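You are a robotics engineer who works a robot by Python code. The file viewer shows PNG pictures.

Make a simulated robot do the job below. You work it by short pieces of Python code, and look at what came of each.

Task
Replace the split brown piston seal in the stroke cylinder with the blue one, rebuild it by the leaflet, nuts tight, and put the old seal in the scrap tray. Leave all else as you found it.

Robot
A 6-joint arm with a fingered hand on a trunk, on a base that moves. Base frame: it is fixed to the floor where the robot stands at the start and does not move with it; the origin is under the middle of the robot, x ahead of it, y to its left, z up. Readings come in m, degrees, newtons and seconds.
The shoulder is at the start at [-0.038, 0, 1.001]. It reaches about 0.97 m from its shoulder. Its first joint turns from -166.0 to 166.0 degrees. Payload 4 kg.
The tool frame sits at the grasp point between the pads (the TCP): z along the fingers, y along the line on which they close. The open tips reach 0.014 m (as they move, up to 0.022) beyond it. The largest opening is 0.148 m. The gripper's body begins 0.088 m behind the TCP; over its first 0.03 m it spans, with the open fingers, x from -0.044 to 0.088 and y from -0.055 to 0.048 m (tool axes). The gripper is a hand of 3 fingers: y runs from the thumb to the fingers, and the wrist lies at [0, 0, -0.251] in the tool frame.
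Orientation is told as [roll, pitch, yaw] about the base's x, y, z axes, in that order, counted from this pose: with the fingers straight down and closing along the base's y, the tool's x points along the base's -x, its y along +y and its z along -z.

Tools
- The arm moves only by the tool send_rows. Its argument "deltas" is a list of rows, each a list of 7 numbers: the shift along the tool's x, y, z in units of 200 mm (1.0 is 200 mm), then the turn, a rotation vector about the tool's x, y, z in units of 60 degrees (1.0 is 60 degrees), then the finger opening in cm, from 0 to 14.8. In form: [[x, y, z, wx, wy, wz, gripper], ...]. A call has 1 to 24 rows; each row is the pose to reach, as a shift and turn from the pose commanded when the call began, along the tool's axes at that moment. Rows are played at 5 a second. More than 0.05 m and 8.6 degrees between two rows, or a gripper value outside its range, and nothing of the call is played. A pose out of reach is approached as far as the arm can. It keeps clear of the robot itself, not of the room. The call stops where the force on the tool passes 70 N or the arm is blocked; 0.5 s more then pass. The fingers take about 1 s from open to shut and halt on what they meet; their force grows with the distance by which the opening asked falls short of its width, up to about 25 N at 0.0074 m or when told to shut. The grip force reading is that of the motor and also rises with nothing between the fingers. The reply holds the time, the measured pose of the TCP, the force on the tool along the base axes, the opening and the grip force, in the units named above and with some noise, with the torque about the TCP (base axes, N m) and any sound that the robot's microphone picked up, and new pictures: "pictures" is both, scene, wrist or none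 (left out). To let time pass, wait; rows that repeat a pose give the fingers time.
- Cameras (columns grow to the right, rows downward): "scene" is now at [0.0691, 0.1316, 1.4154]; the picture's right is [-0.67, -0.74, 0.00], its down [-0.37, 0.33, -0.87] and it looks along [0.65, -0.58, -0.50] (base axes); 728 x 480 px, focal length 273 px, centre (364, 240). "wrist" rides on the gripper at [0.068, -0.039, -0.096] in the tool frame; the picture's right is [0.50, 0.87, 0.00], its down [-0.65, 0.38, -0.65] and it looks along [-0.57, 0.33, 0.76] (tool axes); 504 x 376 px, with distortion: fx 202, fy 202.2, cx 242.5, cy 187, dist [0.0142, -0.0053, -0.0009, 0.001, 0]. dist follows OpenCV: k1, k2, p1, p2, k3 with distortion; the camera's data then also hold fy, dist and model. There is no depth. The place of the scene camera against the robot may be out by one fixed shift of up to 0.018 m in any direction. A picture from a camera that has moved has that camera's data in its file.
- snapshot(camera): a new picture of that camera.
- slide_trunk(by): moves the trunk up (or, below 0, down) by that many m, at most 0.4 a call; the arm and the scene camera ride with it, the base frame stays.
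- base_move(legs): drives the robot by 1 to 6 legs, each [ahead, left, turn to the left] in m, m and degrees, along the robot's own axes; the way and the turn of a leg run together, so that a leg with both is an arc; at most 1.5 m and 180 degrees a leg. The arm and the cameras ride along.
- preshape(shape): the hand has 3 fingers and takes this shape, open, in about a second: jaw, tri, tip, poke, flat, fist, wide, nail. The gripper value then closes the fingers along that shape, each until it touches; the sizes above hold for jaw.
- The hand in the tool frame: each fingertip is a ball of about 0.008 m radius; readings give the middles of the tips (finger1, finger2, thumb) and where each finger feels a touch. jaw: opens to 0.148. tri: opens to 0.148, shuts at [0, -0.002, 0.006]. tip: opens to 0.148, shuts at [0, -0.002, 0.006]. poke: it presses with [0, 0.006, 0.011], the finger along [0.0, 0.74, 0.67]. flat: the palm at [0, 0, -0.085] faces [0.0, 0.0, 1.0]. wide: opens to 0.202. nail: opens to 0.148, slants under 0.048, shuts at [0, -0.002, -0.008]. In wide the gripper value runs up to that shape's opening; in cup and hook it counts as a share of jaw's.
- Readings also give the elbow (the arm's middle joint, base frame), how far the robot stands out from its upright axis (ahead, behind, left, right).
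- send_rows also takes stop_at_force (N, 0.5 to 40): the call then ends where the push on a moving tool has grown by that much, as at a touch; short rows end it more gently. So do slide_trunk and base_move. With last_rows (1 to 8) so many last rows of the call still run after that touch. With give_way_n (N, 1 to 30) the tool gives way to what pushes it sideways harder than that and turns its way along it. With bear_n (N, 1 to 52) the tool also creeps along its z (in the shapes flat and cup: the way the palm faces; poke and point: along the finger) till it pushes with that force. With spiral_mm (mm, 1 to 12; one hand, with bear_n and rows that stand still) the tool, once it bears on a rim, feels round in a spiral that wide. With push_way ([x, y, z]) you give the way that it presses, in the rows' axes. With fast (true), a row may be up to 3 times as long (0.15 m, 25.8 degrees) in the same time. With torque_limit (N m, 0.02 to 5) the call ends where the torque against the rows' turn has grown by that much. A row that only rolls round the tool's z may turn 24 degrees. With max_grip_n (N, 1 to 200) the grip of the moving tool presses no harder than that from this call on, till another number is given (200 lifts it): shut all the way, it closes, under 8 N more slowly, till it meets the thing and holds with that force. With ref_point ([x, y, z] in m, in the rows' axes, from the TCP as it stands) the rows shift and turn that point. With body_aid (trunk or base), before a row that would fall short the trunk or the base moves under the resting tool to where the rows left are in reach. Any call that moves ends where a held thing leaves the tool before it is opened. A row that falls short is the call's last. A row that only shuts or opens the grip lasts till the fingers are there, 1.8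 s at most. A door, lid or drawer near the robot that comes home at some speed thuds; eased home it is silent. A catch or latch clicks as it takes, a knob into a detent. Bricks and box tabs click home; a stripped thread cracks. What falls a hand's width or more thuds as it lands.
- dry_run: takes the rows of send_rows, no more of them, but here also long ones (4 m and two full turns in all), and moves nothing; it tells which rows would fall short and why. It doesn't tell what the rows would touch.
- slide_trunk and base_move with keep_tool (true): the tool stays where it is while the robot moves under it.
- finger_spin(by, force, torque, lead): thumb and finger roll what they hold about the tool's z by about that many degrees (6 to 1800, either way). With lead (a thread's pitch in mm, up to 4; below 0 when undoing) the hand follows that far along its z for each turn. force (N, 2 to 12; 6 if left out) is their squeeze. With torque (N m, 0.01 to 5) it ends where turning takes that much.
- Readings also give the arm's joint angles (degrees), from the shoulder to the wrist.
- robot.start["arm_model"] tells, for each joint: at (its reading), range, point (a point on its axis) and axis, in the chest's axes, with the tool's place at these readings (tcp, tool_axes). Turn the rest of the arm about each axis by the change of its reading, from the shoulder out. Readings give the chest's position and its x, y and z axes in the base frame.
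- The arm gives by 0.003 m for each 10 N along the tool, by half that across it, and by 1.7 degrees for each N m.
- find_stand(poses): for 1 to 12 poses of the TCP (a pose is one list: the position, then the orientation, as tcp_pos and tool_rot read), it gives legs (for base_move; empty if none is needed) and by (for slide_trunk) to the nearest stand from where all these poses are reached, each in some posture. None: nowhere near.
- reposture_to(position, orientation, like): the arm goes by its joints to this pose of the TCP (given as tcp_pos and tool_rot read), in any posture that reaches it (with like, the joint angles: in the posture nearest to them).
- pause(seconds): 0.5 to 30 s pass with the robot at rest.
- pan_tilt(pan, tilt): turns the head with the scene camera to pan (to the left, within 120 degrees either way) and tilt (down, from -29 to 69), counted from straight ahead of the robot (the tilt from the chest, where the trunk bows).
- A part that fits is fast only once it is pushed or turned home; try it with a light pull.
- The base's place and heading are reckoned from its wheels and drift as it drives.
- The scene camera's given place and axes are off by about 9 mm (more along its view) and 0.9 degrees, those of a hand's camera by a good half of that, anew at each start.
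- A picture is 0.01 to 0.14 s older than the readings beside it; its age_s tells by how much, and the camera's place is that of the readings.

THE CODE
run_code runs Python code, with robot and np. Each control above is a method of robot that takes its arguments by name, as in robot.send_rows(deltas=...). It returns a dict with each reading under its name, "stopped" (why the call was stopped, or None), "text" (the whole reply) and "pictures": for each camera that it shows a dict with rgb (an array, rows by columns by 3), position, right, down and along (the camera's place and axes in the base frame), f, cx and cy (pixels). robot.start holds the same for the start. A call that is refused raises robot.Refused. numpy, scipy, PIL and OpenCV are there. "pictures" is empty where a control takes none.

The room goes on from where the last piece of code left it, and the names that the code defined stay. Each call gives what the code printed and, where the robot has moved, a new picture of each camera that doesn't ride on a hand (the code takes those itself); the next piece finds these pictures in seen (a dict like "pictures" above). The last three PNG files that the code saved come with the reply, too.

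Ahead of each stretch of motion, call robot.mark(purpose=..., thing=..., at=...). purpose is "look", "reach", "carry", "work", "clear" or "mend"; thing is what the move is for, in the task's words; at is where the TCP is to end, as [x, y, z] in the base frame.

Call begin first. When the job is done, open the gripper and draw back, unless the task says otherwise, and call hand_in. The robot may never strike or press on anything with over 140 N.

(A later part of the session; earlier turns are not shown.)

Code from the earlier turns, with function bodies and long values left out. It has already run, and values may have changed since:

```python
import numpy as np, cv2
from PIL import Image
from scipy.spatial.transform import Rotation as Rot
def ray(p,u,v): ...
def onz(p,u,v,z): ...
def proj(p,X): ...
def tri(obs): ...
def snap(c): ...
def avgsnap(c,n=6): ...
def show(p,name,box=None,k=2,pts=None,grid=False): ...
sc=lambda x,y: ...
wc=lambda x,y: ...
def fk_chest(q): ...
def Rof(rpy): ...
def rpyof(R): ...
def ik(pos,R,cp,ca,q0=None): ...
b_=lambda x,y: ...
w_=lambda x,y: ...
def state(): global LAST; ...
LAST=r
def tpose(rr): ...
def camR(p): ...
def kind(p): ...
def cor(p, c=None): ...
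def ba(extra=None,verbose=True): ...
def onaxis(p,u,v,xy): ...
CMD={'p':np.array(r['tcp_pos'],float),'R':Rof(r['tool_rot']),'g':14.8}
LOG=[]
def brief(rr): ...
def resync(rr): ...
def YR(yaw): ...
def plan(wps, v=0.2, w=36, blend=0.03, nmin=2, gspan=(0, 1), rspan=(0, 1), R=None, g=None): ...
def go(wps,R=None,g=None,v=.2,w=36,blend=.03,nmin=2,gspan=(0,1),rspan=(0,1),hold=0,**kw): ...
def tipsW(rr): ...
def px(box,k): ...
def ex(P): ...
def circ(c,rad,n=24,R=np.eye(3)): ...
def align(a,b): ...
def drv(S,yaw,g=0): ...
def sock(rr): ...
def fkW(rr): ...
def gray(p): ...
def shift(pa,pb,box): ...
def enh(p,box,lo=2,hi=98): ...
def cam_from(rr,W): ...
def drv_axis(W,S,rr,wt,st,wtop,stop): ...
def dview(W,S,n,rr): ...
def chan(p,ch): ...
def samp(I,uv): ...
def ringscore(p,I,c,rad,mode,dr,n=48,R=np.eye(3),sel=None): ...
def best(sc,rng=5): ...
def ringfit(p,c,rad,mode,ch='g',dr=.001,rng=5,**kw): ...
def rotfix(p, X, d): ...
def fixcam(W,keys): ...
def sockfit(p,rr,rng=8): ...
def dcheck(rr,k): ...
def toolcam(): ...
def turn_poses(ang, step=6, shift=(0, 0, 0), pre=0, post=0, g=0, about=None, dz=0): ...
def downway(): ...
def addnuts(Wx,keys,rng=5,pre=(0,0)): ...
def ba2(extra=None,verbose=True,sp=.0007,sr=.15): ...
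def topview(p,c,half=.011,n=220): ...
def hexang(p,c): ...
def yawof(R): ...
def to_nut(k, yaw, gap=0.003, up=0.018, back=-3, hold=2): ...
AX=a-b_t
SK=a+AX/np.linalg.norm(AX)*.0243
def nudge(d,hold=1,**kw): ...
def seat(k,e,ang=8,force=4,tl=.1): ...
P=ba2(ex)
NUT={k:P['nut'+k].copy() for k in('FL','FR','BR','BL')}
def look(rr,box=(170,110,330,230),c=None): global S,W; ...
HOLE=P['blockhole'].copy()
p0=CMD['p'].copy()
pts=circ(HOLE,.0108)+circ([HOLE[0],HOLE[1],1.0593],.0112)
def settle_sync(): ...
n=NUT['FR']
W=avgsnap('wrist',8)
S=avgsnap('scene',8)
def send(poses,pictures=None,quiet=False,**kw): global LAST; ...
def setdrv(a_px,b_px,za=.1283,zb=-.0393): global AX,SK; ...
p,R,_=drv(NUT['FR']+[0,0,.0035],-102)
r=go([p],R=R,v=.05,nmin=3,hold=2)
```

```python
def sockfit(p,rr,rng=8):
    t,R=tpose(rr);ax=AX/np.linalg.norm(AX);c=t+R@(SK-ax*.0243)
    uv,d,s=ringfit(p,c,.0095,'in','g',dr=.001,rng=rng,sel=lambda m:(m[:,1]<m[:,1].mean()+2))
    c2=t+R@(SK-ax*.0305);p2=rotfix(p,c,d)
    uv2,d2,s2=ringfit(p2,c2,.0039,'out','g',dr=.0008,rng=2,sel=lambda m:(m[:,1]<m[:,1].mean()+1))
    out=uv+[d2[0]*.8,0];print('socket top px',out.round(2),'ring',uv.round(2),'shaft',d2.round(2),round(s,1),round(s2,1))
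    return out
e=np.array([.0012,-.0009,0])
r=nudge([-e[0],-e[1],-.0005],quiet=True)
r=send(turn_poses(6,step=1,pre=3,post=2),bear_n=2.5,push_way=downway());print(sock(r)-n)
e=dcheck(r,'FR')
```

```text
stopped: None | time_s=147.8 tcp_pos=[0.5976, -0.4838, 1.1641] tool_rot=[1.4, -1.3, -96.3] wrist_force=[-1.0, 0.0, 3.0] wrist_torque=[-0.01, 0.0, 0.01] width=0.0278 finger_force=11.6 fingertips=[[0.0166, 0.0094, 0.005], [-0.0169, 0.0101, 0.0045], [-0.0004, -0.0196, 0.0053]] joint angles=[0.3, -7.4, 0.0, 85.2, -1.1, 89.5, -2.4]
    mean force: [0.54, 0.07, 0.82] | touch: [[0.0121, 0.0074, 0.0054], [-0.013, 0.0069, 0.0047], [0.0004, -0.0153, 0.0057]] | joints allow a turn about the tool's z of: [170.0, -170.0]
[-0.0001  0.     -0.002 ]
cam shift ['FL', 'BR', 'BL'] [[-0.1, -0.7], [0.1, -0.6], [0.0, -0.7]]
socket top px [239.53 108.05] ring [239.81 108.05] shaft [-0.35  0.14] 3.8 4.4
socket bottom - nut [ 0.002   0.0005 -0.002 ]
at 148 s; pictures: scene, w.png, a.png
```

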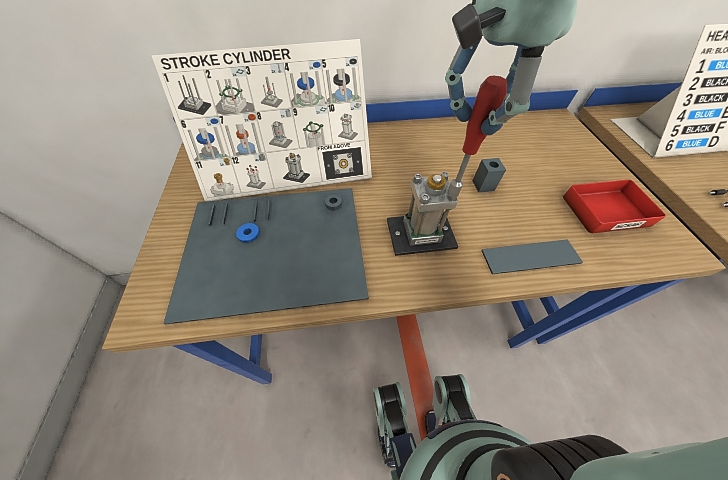

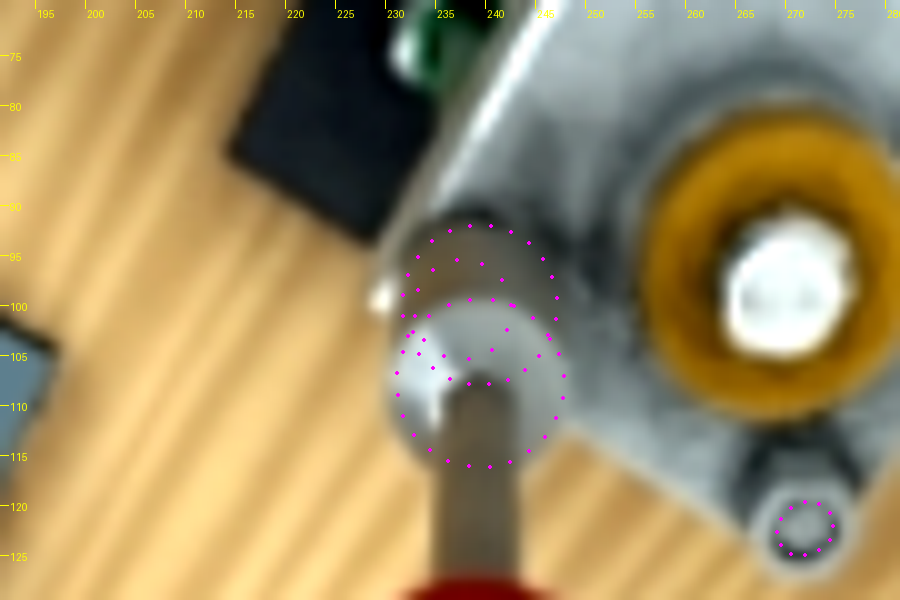

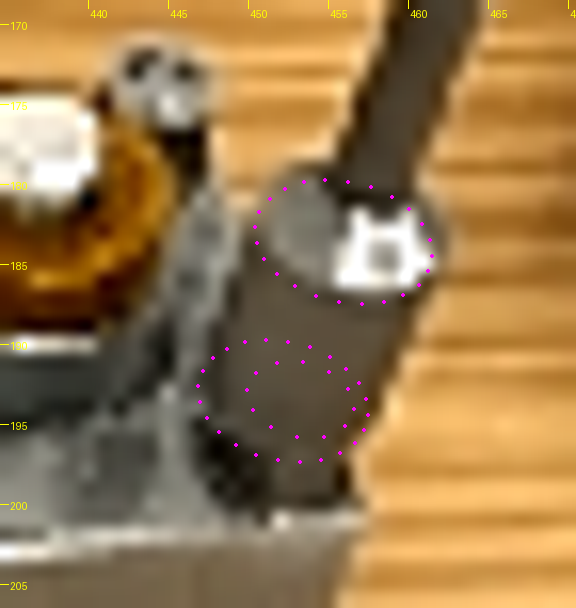

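```python
r=send(turn_poses(40,step=2.5,shift=np.array([-.0017,-.0003,0]),post=1),bear_n=2.5,push_way=downway(),torque_limit=.1);print(sock(r)-n)
e=dcheck(r,'FR')
```

```text
stopped: None | time_s=151.5 tcp_pos=[0.596, -0.4854, 1.1648] tool_rot=[1.0, -1.1, -56.1] wrist_force=[-0.5, 0.9, 0.9] wrist_torque=[0.0, 0.01, 0.01] width=0.028 finger_force=11.5 fingertips=[[0.0166, 0.0094, 0.0048], [-0.0184, 0.0092, 0.005], [-0.0004, -0.0196, 0.0053]] joint angles=[1.3, -7.7, 0.0, 85.5, 0.1, 89.4, -43.5]
    touch: [[0.0125, 0.0071, 0.0045], [-0.0131, 0.0061, 0.0046], [0.0002, -0.0148, 0.0049]] | joints allow a turn about the tool's z of: [210.0, -120.0]
[-0.0018 -0.0003 -0.0013]
cam shift ['FL', 'BL'] [[-0.1, -1.0], [0.1, -0.9]]
socket top px [240.   107.97] ring [239.78 107.97] shaft [ 0.27 -0.14] 5.2 4.8
socket bottom - nut [-0.0004  0.0015 -0.0013]
at 152 s; pictures: scene, w.png, a.png
```

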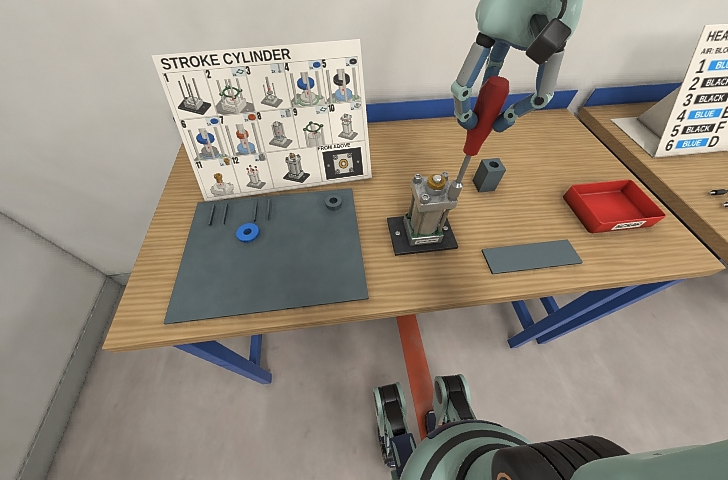

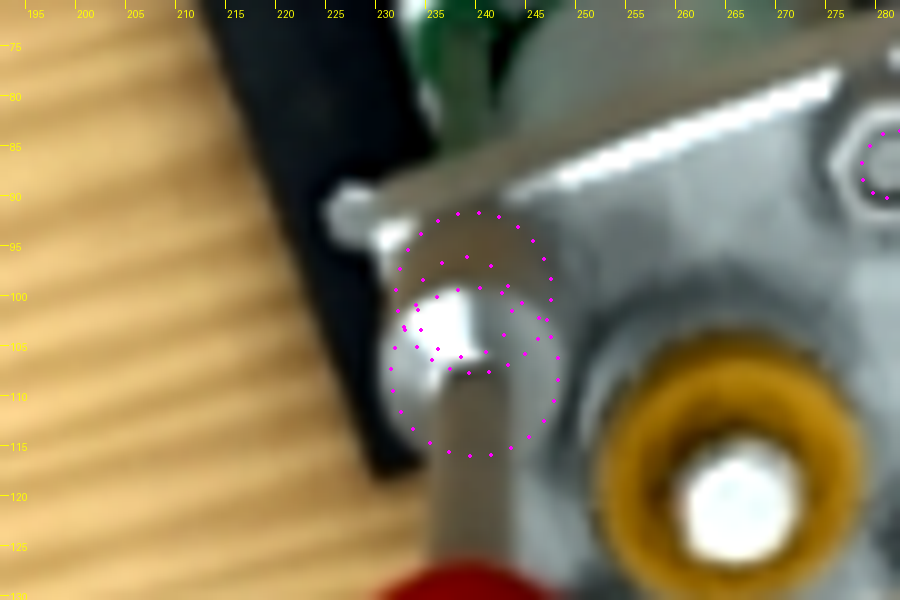

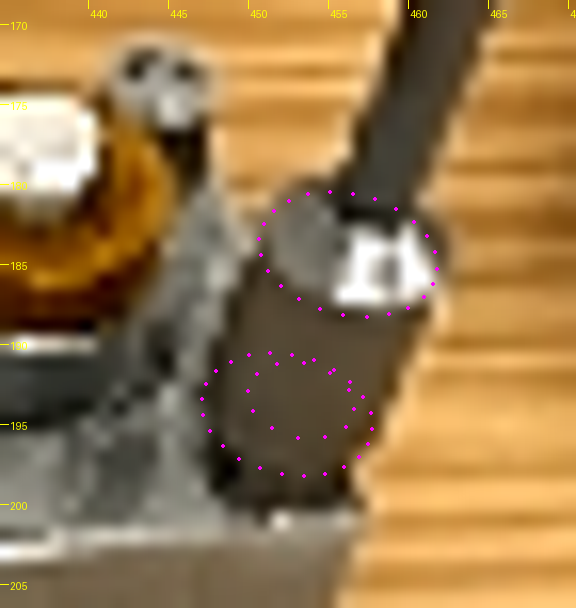

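```python
r=send(turn_poses(66,step=3,shift=np.array([.0004,-.0011,0]),post=1),bear_n=2.5,push_way=downway(),torque_limit=.1);print(sock(r)-n)
e=dcheck(r,'FR')
```

```text
stopped: None | time_s=156.3 tcp_pos=[0.5959, -0.4863, 1.1643] tool_rot=[0.9, -1.0, 9.5] wrist_force=[0.6, 0.0, 0.6] wrist_torque=[0.0, 0.01, 0.01] width=0.0282 finger_force=11.9 fingertips=[[0.0164, 0.0094, 0.0044], [-0.017, 0.0091, 0.0053], [-0.0004, -0.0196, 0.0053]] joint angles=[2.8, -7.0, 0.0, 84.8, 1.8, 90.3, -110.6]
    touch: [[0.0125, 0.0067, 0.0043], [-0.0122, 0.0069, 0.0051], [0.0004, -0.0153, 0.0047]] | joints allow a turn about the tool's z of: [280.0, -60.0]
[-0.0021  0.0001 -0.0018]
cam shift ['BR'] [[0.8, -0.4]]
socket top px [239.22 108.76] ring [239.16 108.76] shaft [ 0.08 -0.38] 4.5 4.7
socket bottom - nut [ 0.0007 -0.0001 -0.0018]
at 156 s; pictures: scene, w.png, a.png
```

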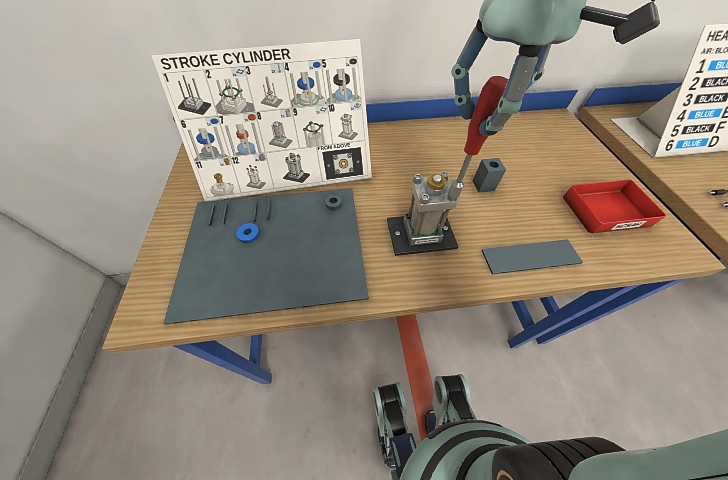

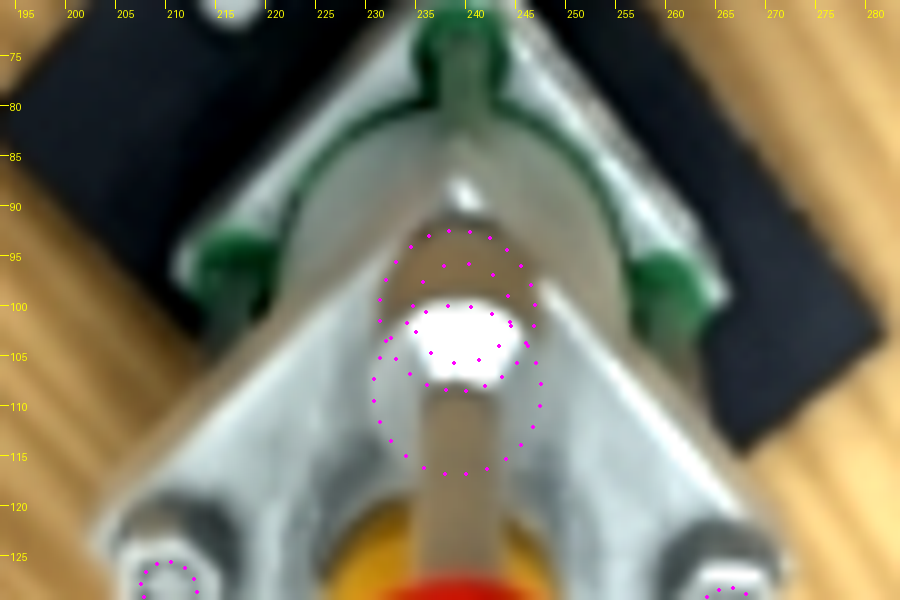

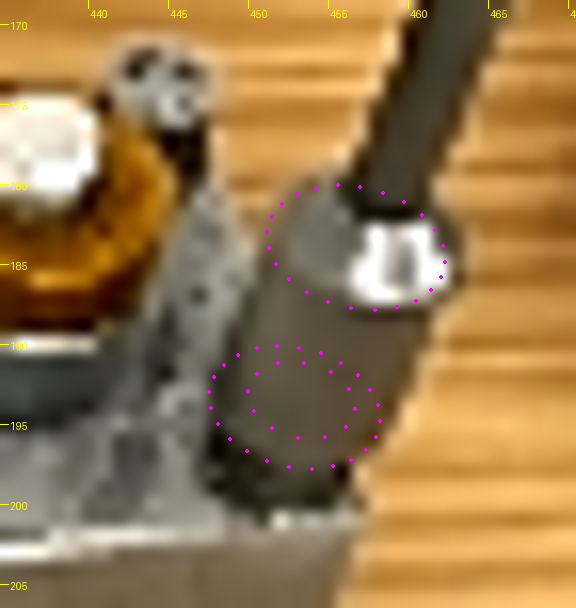

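```python
r=send(turn_poses(-8,step=2,pre=1,post=2),bear_n=6,push_way=downway());print(sock(r)-n)
```

```text
stopped: None | time_s=157.9 tcp_pos=[0.5971, -0.4862, 1.1645] tool_rot=[0.9, -1.2, 1.5] wrist_force=[0.8, -0.6, 4.9] wrist_torque=[-0.02, 0.0, 0.0] width=0.0282 finger_force=11.9 fingertips=[[0.0164, 0.0094, 0.0044], [-0.017, 0.0091, 0.0053], [-0.0004, -0.0196, 0.0053]] joint angles=[2.8, -7.3, 0.0, 85.2, 1.7, 89.9, -102.6]
    mean force: [0.23, 0.06, 4.71] | touch: [[0.0127, 0.0071, 0.0056], [-0.0136, 0.0061, 0.0052], [-0.0008, -0.0154, 0.0057]] | joints allow a turn about the tool's z of: [270.0, -70.0]
[-0.0003  0.     -0.0016]
at 158 s; pictures: scene
```

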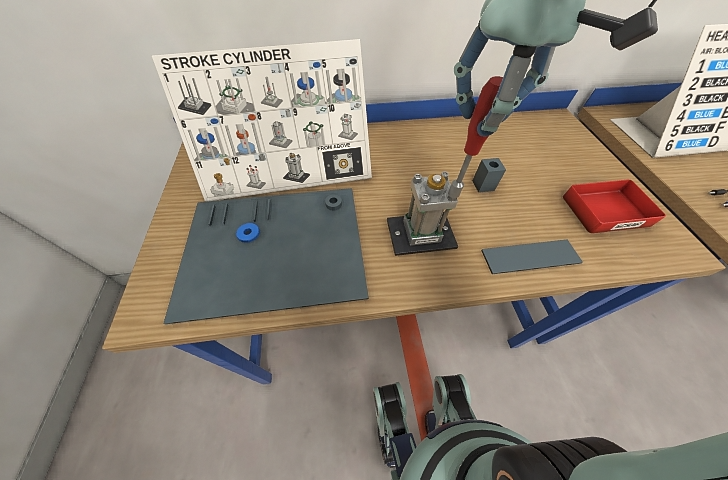

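```python
r=send(turn_poses(-176,step=8,post=1),bear_n=3,push_way=downway(),torque_limit=.07);print(sock(r)-n)
```

```text
stopped: stopped in row 14: the torque grew by the amount asked; the commanded pose is now the measured one | time_s=161.3 tcp_pos=[0.5967, -0.4849, 1.1606] tool_rot=[1.1, -1.2, -102.7] wrist_force=[0.2, 0.1, 0.3] wrist_torque=[0.02, -0.02, 0.07] width=0.0284 finger_force=11.8 fingertips=[[0.0179, 0.0098, 0.0054], [-0.017, 0.0091, 0.0053], [-0.0004, -0.0196, 0.0053]] joint angles=[0.5, -7.4, 0.0, 86.0, -1.2, 89.0, 3.8]
    touch: [[0.0131, 0.0074, 0.0056], [-0.0126, 0.007, 0.005], [0.001, -0.0155, 0.0051]] | joints allow a turn about the tool's z of: [160.0, -170.0] | stopped in row 14: the torque grew by the amount asked; the commanded pose is now the measured one
[-0.0019 -0.0008 -0.0055]
at 161 s; pictures: scene
```

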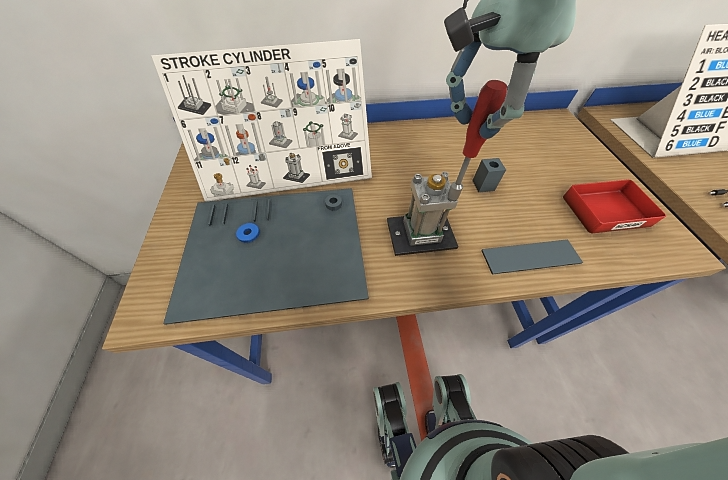

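```python
def spin_to(k,y0,y1,z,g,step=8.2,dz=0,ease=True):
    n=NUT[k];N=int(np.ceil(abs(y1-y0)/step))+(1 if ease else 0);w=np.ones(N)
    if ease and N>2: w[0]=w[-1]=.5
    cs=np.cumsum(w)/w.sum()
    return [(np.array([AXY[0],AXY[1],z+dz*s]),YR(y0+(y1-y0)*s),g) for s in cs]
AXY=NUT['FR'][:2].copy()
ps=spin_to('FR',-102.7,64,CMD['p'][2],0,step=8)
Rerr=CMD['R']@YR(-102.7).T;rv=Rot.from_matrix(Rerr).as_rotvec();dp=CMD['p']-ps[0][0];dp[2]=0
ps=[(p+dp*max(0,1-(i+1)/8),Rot.from_rotvec(rv*max(0,1-(i+1)/8)).as_matrix()@R,g) for i,(p,R,g) in enumerate(ps)]
r=send(ps,bear_n=3,push_way=[0,0,1],torque_limit=.4);print(sock(r)-n)
try: print(robot.dry_run(deltas=[[0,0,-.0003*i,0,0,.39*i,3.6] for i in range(1,14)])['text'])
except Exception as ex_: print(ex_)
W=avgsnap('wrist',4);S=avgsnap('scene',6)
show(W,'w.png',(190,70,290,260),5,grid=10);show(S,'a.png',(435,60,525,210),7,grid=10)
```

```text
stopped: None | time_s=166.1 tcp_pos=[0.5983, -0.4857, 1.1541] tool_rot=[0.0, 0.2, 63.8] wrist_force=[0.3, 0.9, 2.0] wrist_torque=[0.01, 0.03, -0.02] width=0.0283 finger_force=11.5 fingertips=[[0.0165, 0.0101, 0.0048], [-0.0175, 0.0103, 0.0053], [-0.0004, -0.0196, 0.0053]] joint angles=[1.5, -6.4, 0.0, 85.7, 0.2, 89.5, -163.6]
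    touch: [[0.0122, 0.0076, 0.0042], [-0.0135, 0.0069, 0.0045], [-0.0005, -0.0147, 0.0051]] | joints allow a turn about the tool's z of: [330.0, 0.0]
[ 0.0003 -0.0026 -0.012 ]
every row is in reach
fingertips at the last pose, as now bent (base frame): [[0.599, -0.506, 1.149], [0.581, -0.475, 1.149], [0.616, -0.476, 1.149]]
at 166 s; pictures: scene, w.png, a.png
```

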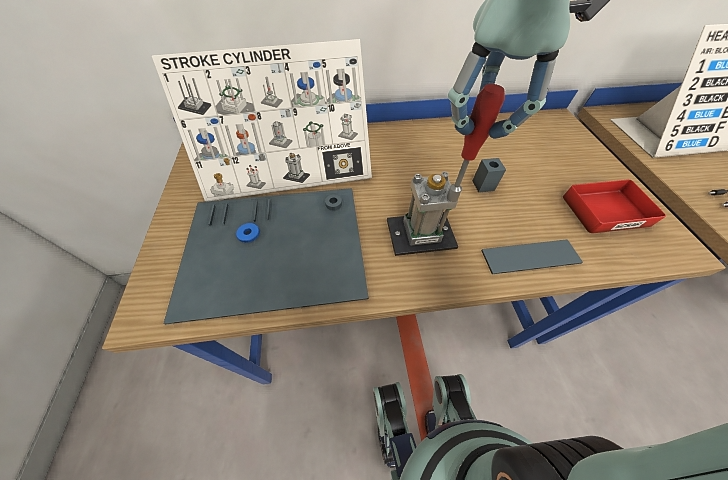

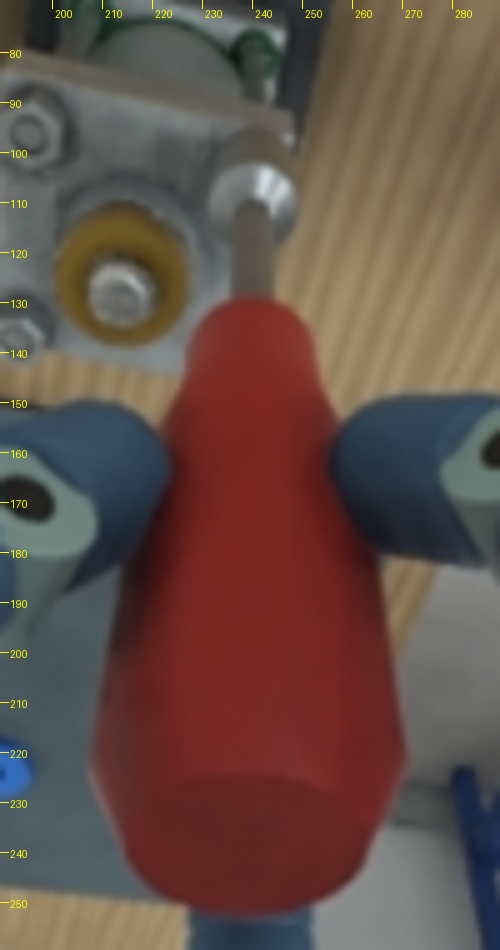

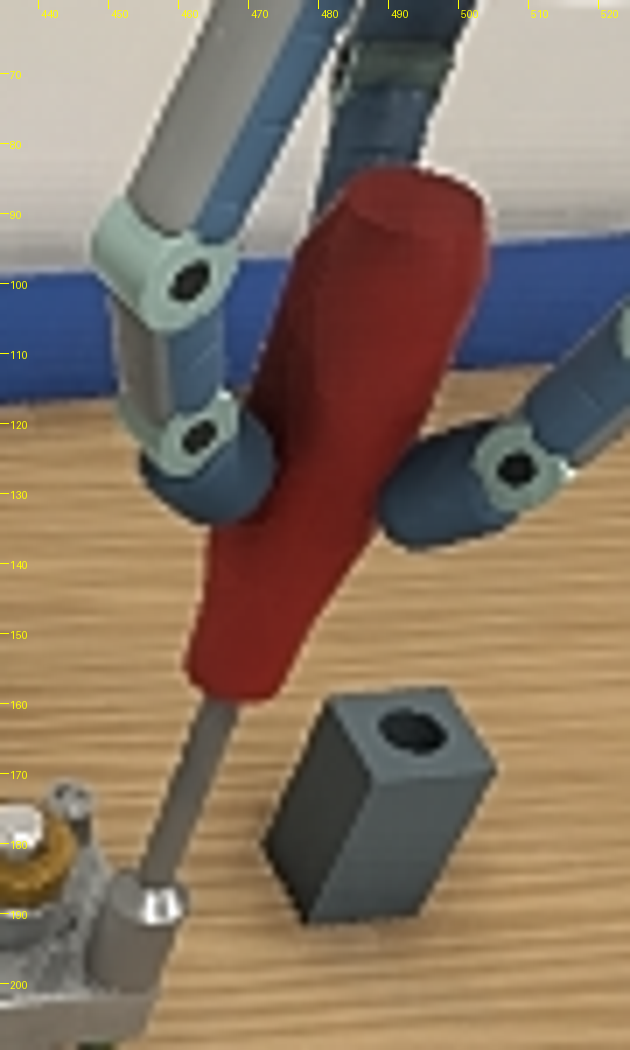

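```python
def roll(y0,y1,g,dz=0,step=23.5):
    N=int(np.ceil(abs(y1-y0)/step))+1;w=np.ones(N);w[0]=w[-1]=.5;cs=np.cumsum(w)/w.sum();p=CMD['p'].copy()
    return [(p+[0,0,dz*s],YR(y0+(y1-y0)*s),g) for s in cs]
YHI,YLO=64,-264
def rewind(y0,y1,opening=3.8,quiet=True):
    p=CMD['p'].copy();ps=[(p,YR(y0),opening)]+roll(y0,y1,opening)+[(p,YR(y1),0)]
    return send(ps,quiet=quiet)
Sprev=S
r=rewind(YHI,YLO,quiet=False)
Wlo=avgsnap('wrist',3);Slo=avgsnap('scene',4)
r=send(roll(YLO,YHI,0,dz=0.0))
Whi=avgsnap('wrist',3);Shi=avgsnap('scene',6)
print('socket shift in scene',shift(Sprev,Shi,(446,170,466,196)),'handle',shift(Sprev,Shi,(458,140,482,165)))
show(Shi,'a.png',(435,150,480,210),14,grid=10);show(Wlo,'w.png',(140,60,340,260),4,grid=10)
```

```text
stopped: None | time_s=171.3 tcp_pos=[0.5989, -0.4852, 1.1522] tool_rot=[-0.1, 0.1, 95.6] wrist_force=[-0.5, 0.1, -0.4] wrist_torque=[-0.03, 0.0, 0.03] width=0.0302 finger_force=11.8 fingertips=[[0.0208, 0.0119, 0.0046], [-0.0179, 0.0097, 0.0058], [0.0007, -0.0219, 0.0047]] joint angles=[1.6, -6.5, 0.0, 86.1, 0.2, 89.0, 164.5]
    touch: [[0.0158, 0.0085, 0.0042], [-0.0122, 0.0091, 0.0053], [0.0011, -0.0174, 0.0051]] | joints allow a turn about the tool's z of: [0.0, -330.0]
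stopped: None | time_s=174.7 tcp_pos=[0.5988, -0.4852, 1.1526] tool_rot=[0.0, 0.4, 64.1] wrist_force=[-1.0, 0.7, 3.3] wrist_torque=[-0.03, 0.01, -0.02] width=0.0307 finger_force=12.0 fingertips=[[0.0214, 0.0101, 0.0055], [-0.018, 0.0115, 0.005], [-0.0001, -0.0213, 0.0055]] joint angles=[1.3, -6.4, 0.0, 85.8, -0.1, 89.3, -163.7]
    touch: [[0.0174, 0.0085, 0.005], [-0.0117, 0.0096, 0.0051], [0.0015, -0.0159, 0.0044]] | joints allow a turn about the tool's z of: [330.0, 0.0]
socket shift in scene (array([ 0.3999, -0.2652], dtype=float32), 0.847) handle (array([ 1.0139, -0.4144], dtype=float32), 0.978)
at 175 s; pictures: scene, a.png, w.png
```

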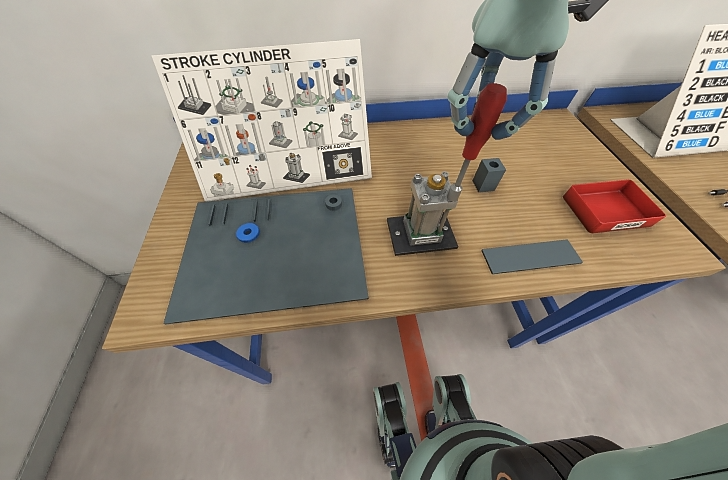

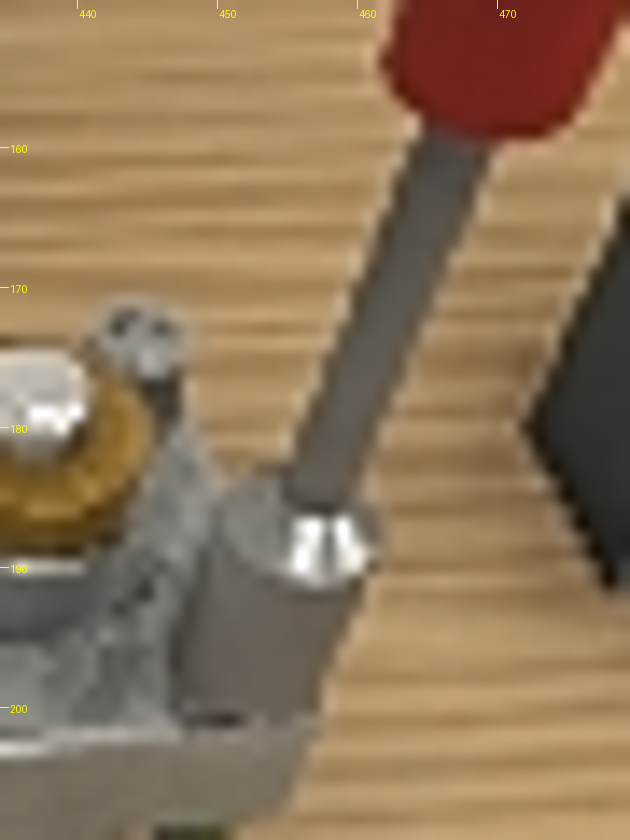

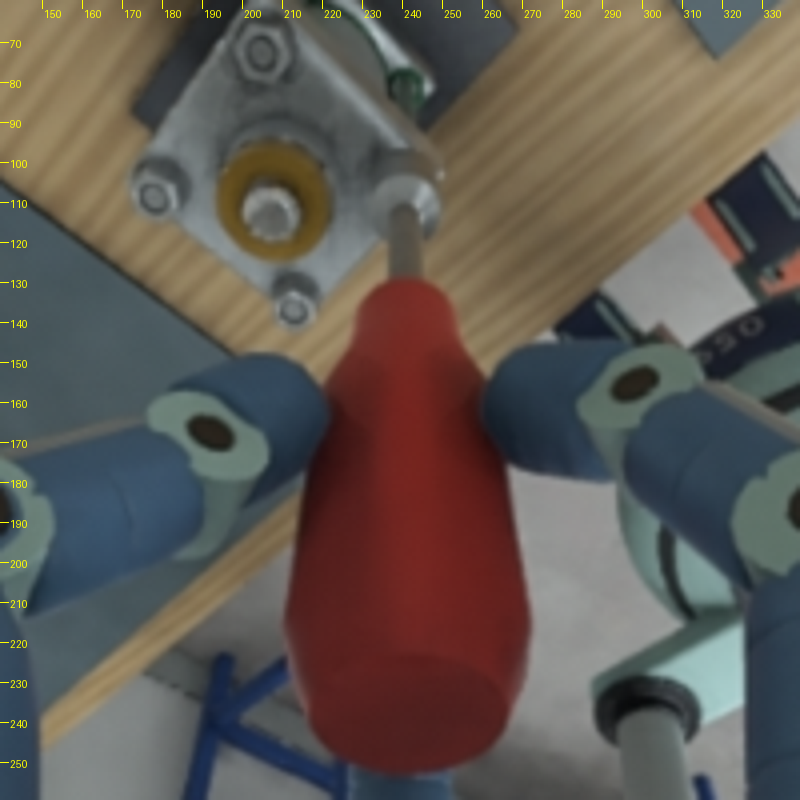

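```python
def rewind(y0,y1,opening=3.8,dz=0,quiet=True):
    p=CMD['p'].copy();ps=[(p,YR(y0),opening)]+roll(y0,y1,opening,dz);ps+=[(ps[-1][0],YR(y1),0)]
    return send(ps,quiet=quiet)
def sock_z(S,k,z0):
    # height of the socket's mouth from the scene picture (silhouette of its top cone and shaft end)
    p=cor(S);I=chan(p,'b');n=NUT[k];zs=np.arange(z0-.004,z0+.005,.0002);out=[]
    G=chan(p,'g');a=np.radians(np.linspace(142-60,142+60,25))
    for z in zs:
        c=np.stack([n[0]+.0093*np.cos(a),n[1]+.0093*np.sin(a),np.full(25,z+.0243)],1)
        out.append(np.mean(np.clip(samp(G,proj(p,c+[0,0,.0012]))-samp(G,proj(p,c-[0,0,.0012])),-40,40)))
    return round(float(zs[np.argmax(out)]),4)
print(sock_z(Sprev,'FR',1.002),sock_z(Shi,'FR',1.002))
HIST=[Sprev,Shi];zz=1.002
for i in range(3):
    r0=rewind(YHI,YLO,dz=.001)
    r=send(roll(YLO,YHI,0),quiet=True);S=avgsnap('scene',6);HIST.append(S);zz=sock_z(S,'FR',zz+.001)
    print(i,r['stopped'],'F',r0['wrist_force'][2],r['wrist_force'],'T',r['wrist_torque'],'z',r['tcp_pos'],'w',r['width'],'socket z',zz,r.get('sound',''))
def strip(Ss,k,name='a.png'):
    u,v=proj(cor(Ss[0]),NUT[k])[0];b=(int(u-12),int(v-24),int(u+16),int(v+14))
    Image.fromarray(np.hstack([cv2.resize(s_['rgb'][b[1]:b[3],b[0]:b[2]],None,fx=9,fy=9,interpolation=cv2.INTER_CUBIC) for s_ in Ss])).save(name)
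strip(HIST,'FR')
```

```text
1.0036 1.0046
0 None F 0.6 [0.6, 1.7, 1.0] T [0.02, 0.0, 0.0] z [0.5988, -0.4873, 1.1553] w 0.0272 socket z 1.0064 
1 None F 0.3 [-0.3, -0.8, 0.1] T [0.0, 0.0, 0.01] z [0.5982, -0.4869, 1.1561] w 0.0307 socket z 1.0068 
2 None F 0.0 [-0.9, 0.4, -0.5] T [0.0, 0.01, -0.02] z [0.5998, -0.4855, 1.1577] w 0.0269 socket z 1.0088
at 200 s; pictures: scene, a.png
```

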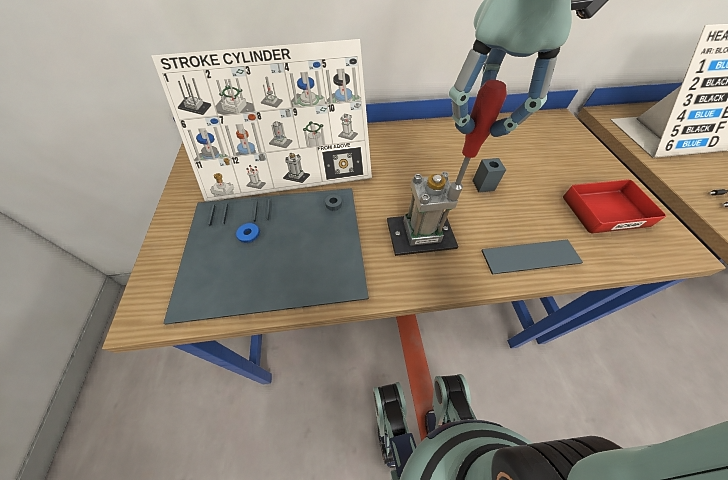

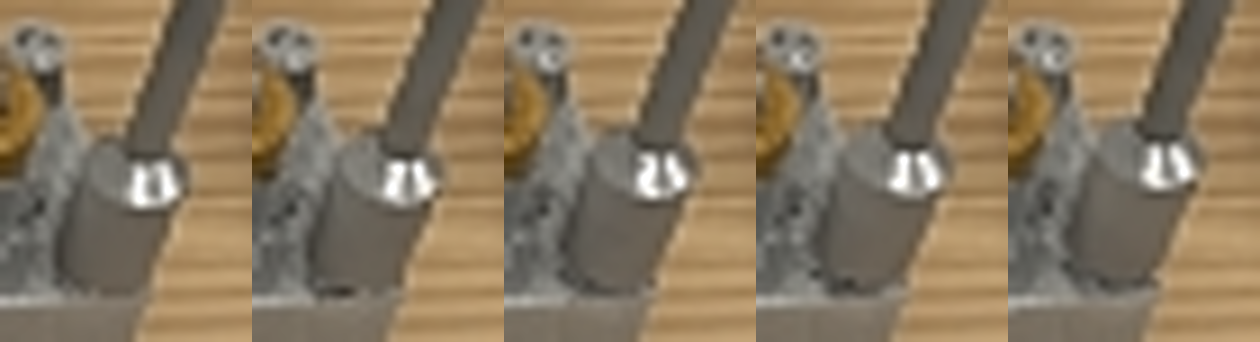

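```python
for i in range(2):
    r0=rewind(YHI,YLO,dz=.001);Sm=avgsnap('scene',6);zm=sock_z(Sm,'FR',zz)
    r=send(roll(YLO,YHI,0),quiet=True);S=avgsnap('scene',6);HIST+=[Sm,S];zz=sock_z(S,'FR',zz+.001)
    print(i,r['stopped'],'F',r0['wrist_force'][2],r['wrist_force'],'T',r['wrist_torque'],'z',r['tcp_pos'],'w',r['width'],'socket z',zm,zz,[l for l in r['text'].split('\n') if 'sound' in l or 'heard' in l])
strip(HIST[-5:],'FR')
```

```text
0 None F 0.3 [-0.4, -0.3, 0.5] T [-0.04, 0.01, 0.0] z [0.5992, -0.4868, 1.157] w 0.0287 socket z 1.009 1.0084 []
1 None F 0.0 [0.7, 1.4, -0.2] T [0.02, 0.01, 0.01] z [0.5986, -0.4851, 1.1582] w 0.0089 socket z 1.0116 1.0126 []
at 219 s; pictures: scene, a.png
```

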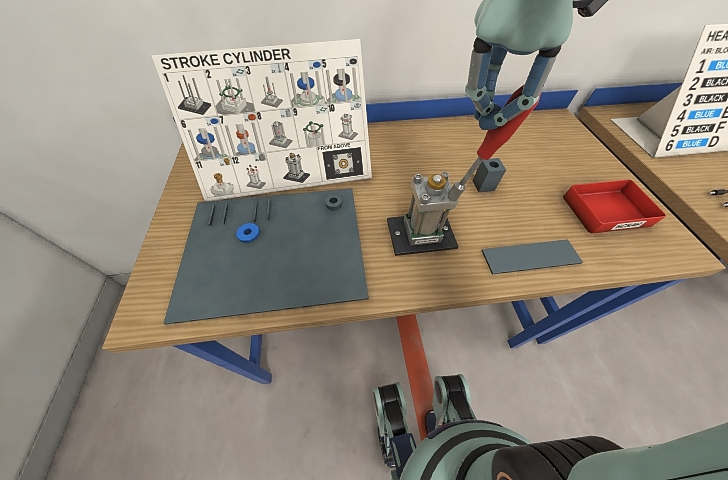

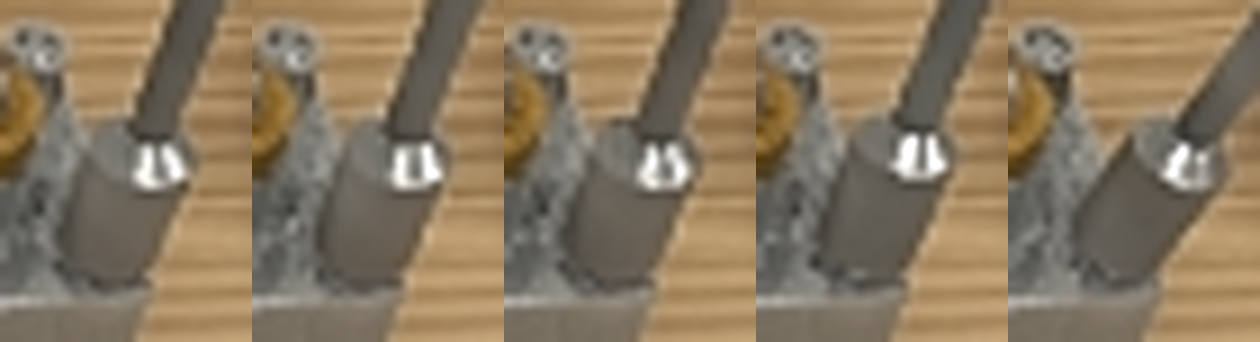

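```python
brief(r)
W=avgsnap('wrist',6);S=avgsnap('scene',6)
show(cor(W),'w.png',k=2,grid=50,pts=tipsW(r));show(cor(S),'a.png',(435,40,570,215),7,grid=10,pts=tipsW(r))
```

```text
stopped: None | time_s=217.2 tcp_pos=[0.5986, -0.4851, 1.1582] tool_rot=[0.0, 0.0, 64.0] wrist_force=[0.7, 1.4, -0.2] wrist_torque=[0.02, 0.01, 0.01] width=0.0089 finger_force=11.6 fingertips=[[0.0026, 0.0052, 0.0006], [0.0128, -0.0076, -0.0052], [-0.0004, -0.0095, 0.0022]] joint angles=[1.6, -6.4, 0.0, 85.0, 0.4, 90.1, -163.9]
    touch: [[0.0308, 0.0121, -0.0199], -, -] | joints allow a turn about the tool's z of: [330.0, 0.0]
at 223 s; pictures: w.png, a.png
```

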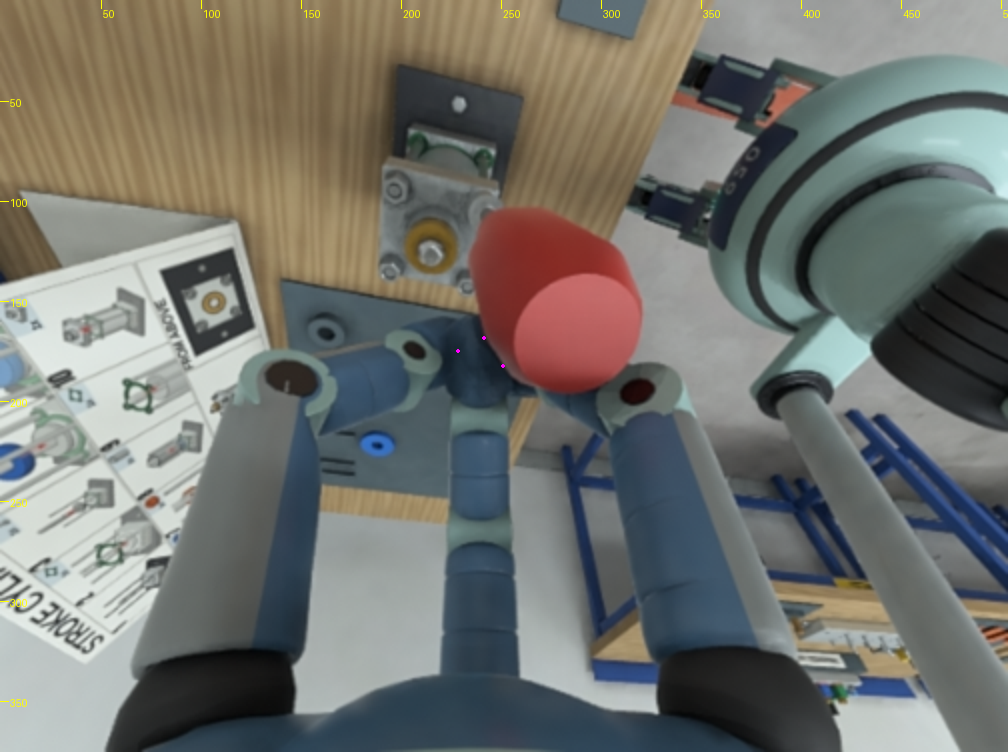

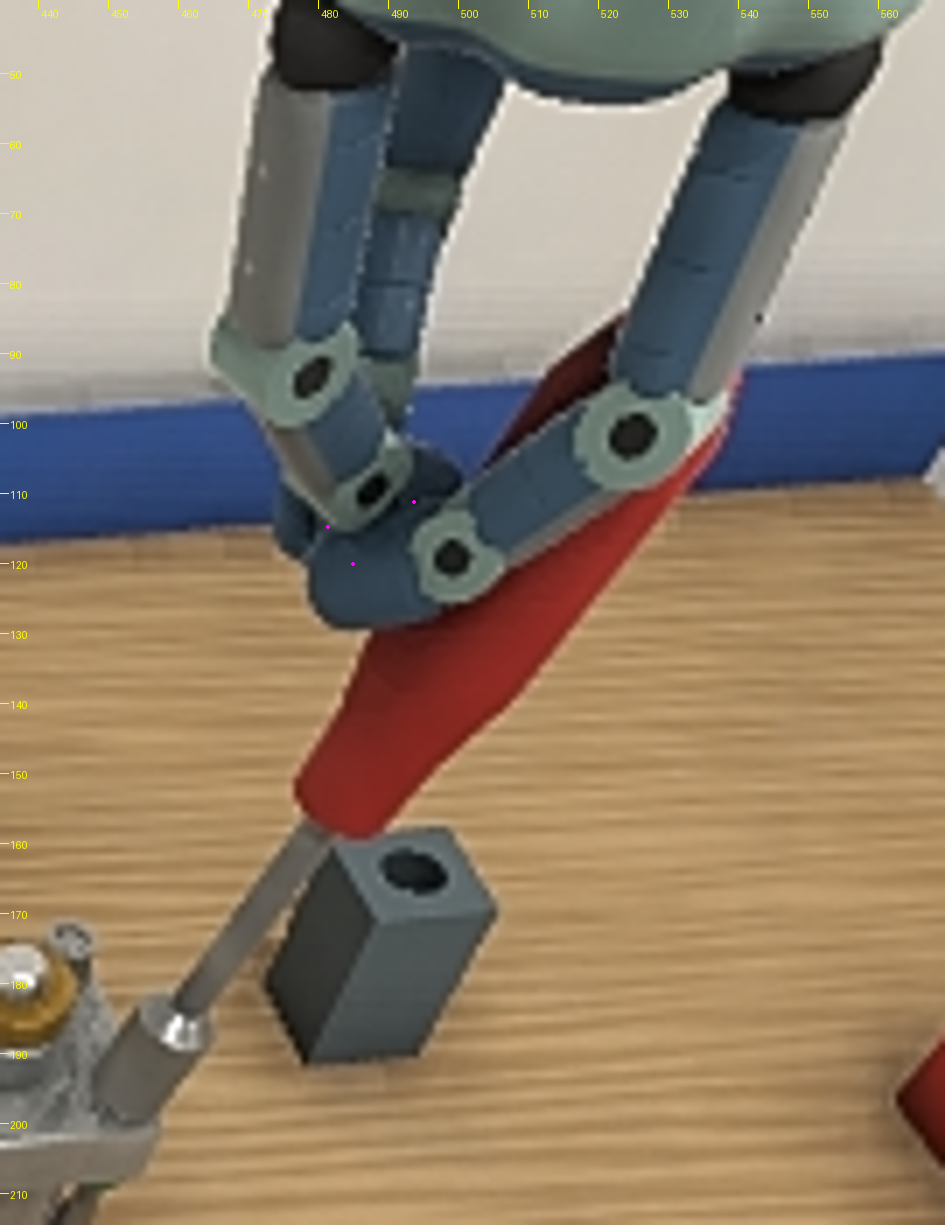

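```python
print('moved since',shift(HIST[-1],S,(474,128,515,165)))
def drv_lean(W,S,top_px,sock_px):
    base=np.array([*NUT['FR'][:2],1.011]);L=.1919-.004
    o,d=ray(cor(W),*top_px);oc=o-base;b=oc@d;t=-b-np.sqrt(b*b-(oc@oc-L*L));top=o+t*d
    return base,top
base,top=drv_lean(W,S,(288.5,167),None);a=(top-base)/np.linalg.norm(top-base);print(top,a,np.degrees(np.arccos(a[2])))
pts=circ(top,.0112,R=align(np.array([0,0,1.]),a))+[base+a*s for s in np.arange(0,.19,.01)]
show(cor(S),'a.png',(435,40,570,215),6,grid=10,pts=pts);show(cor(W),'w.png',(200,70,350,220),6,grid=10,pts=pts)
t,R=tpose(r);print([R.T@(base+a*s-t) for s in(.14,.165,.188)])
```

```text
moved since (array([0.0243, 0.0082], dtype=float32), 1.0)
[ 0.5833 -0.5238  1.1944] [-0.0837 -0.2016  0.9759] 12.610534900371924
[array([ 0.0311, -0.0026,  0.0106]), array([ 0.0365, -0.0029, -0.0138]), array([ 0.0415, -0.0032, -0.0363])]
at 223 s; pictures: a.png, w.png
```

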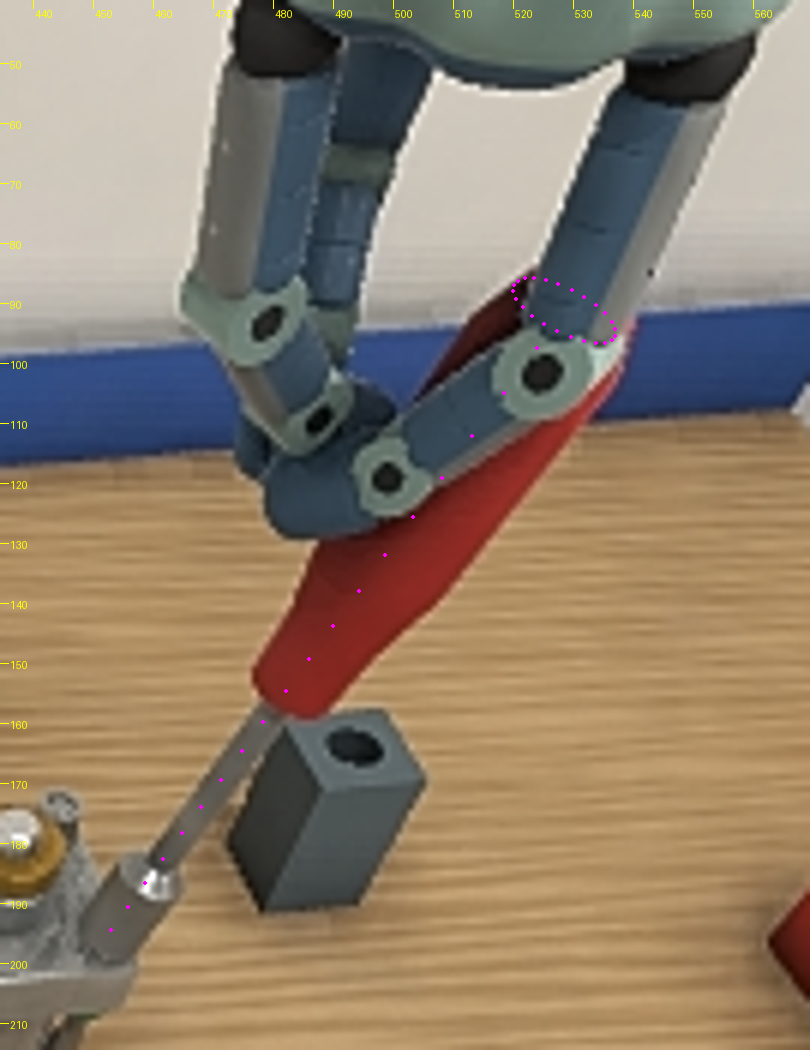

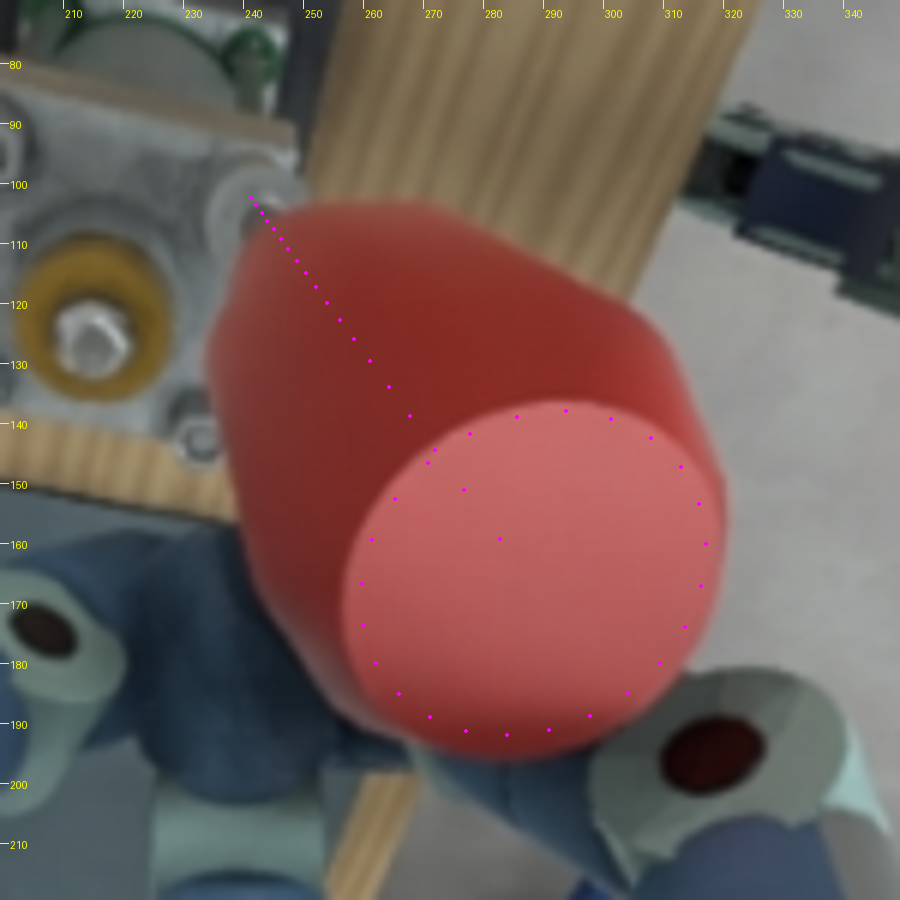

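```python
robot.mark(purpose='mend',thing='take hold of the leaning nut driver',at=(base+a*.148).tolist())
p=CMD['p'].copy()
r=send([(p,YR(61),0),(p,YR(56),1.5),(p,YR(50),3.5),(p,YR(45),5.5),(p,YR(42),7),(p,YR(42),7)])
W=avgsnap('wrist',4);S=avgsnap('scene',4)
pts=circ(top,.0118,R=align(np.array([0,0,1.]),a))+[base+a*s for s in np.arange(0,.19,.01)]
show(cor(S),'a.png',(435,40,570,215),6,grid=10,pts=pts);show(cor(W),'w.png',(150,60,350,230),5,grid=10,pts=pts)
```

```text
stopped: None | time_s=224.6 tcp_pos=[0.5984, -0.4856, 1.1584] tool_rot=[-0.2, 0.0, 41.7] wrist_force=[-0.5, 0.6, 0.5] wrist_torque=[0.03, -0.02, 0.01] width=0.0695 finger_force=0.1 fingertips=[[0.0359, 0.0204, 0.006], [-0.0371, 0.0213, 0.006], [0.0, -0.0424, 0.0059]] joint angles=[1.7, -6.4, 0.0, 85.0, 0.3, 89.9, -141.8]
    joints allow a turn about the tool's z of: [310.0, -30.0]
at 225 s; pictures: scene, a.png, w.png
```

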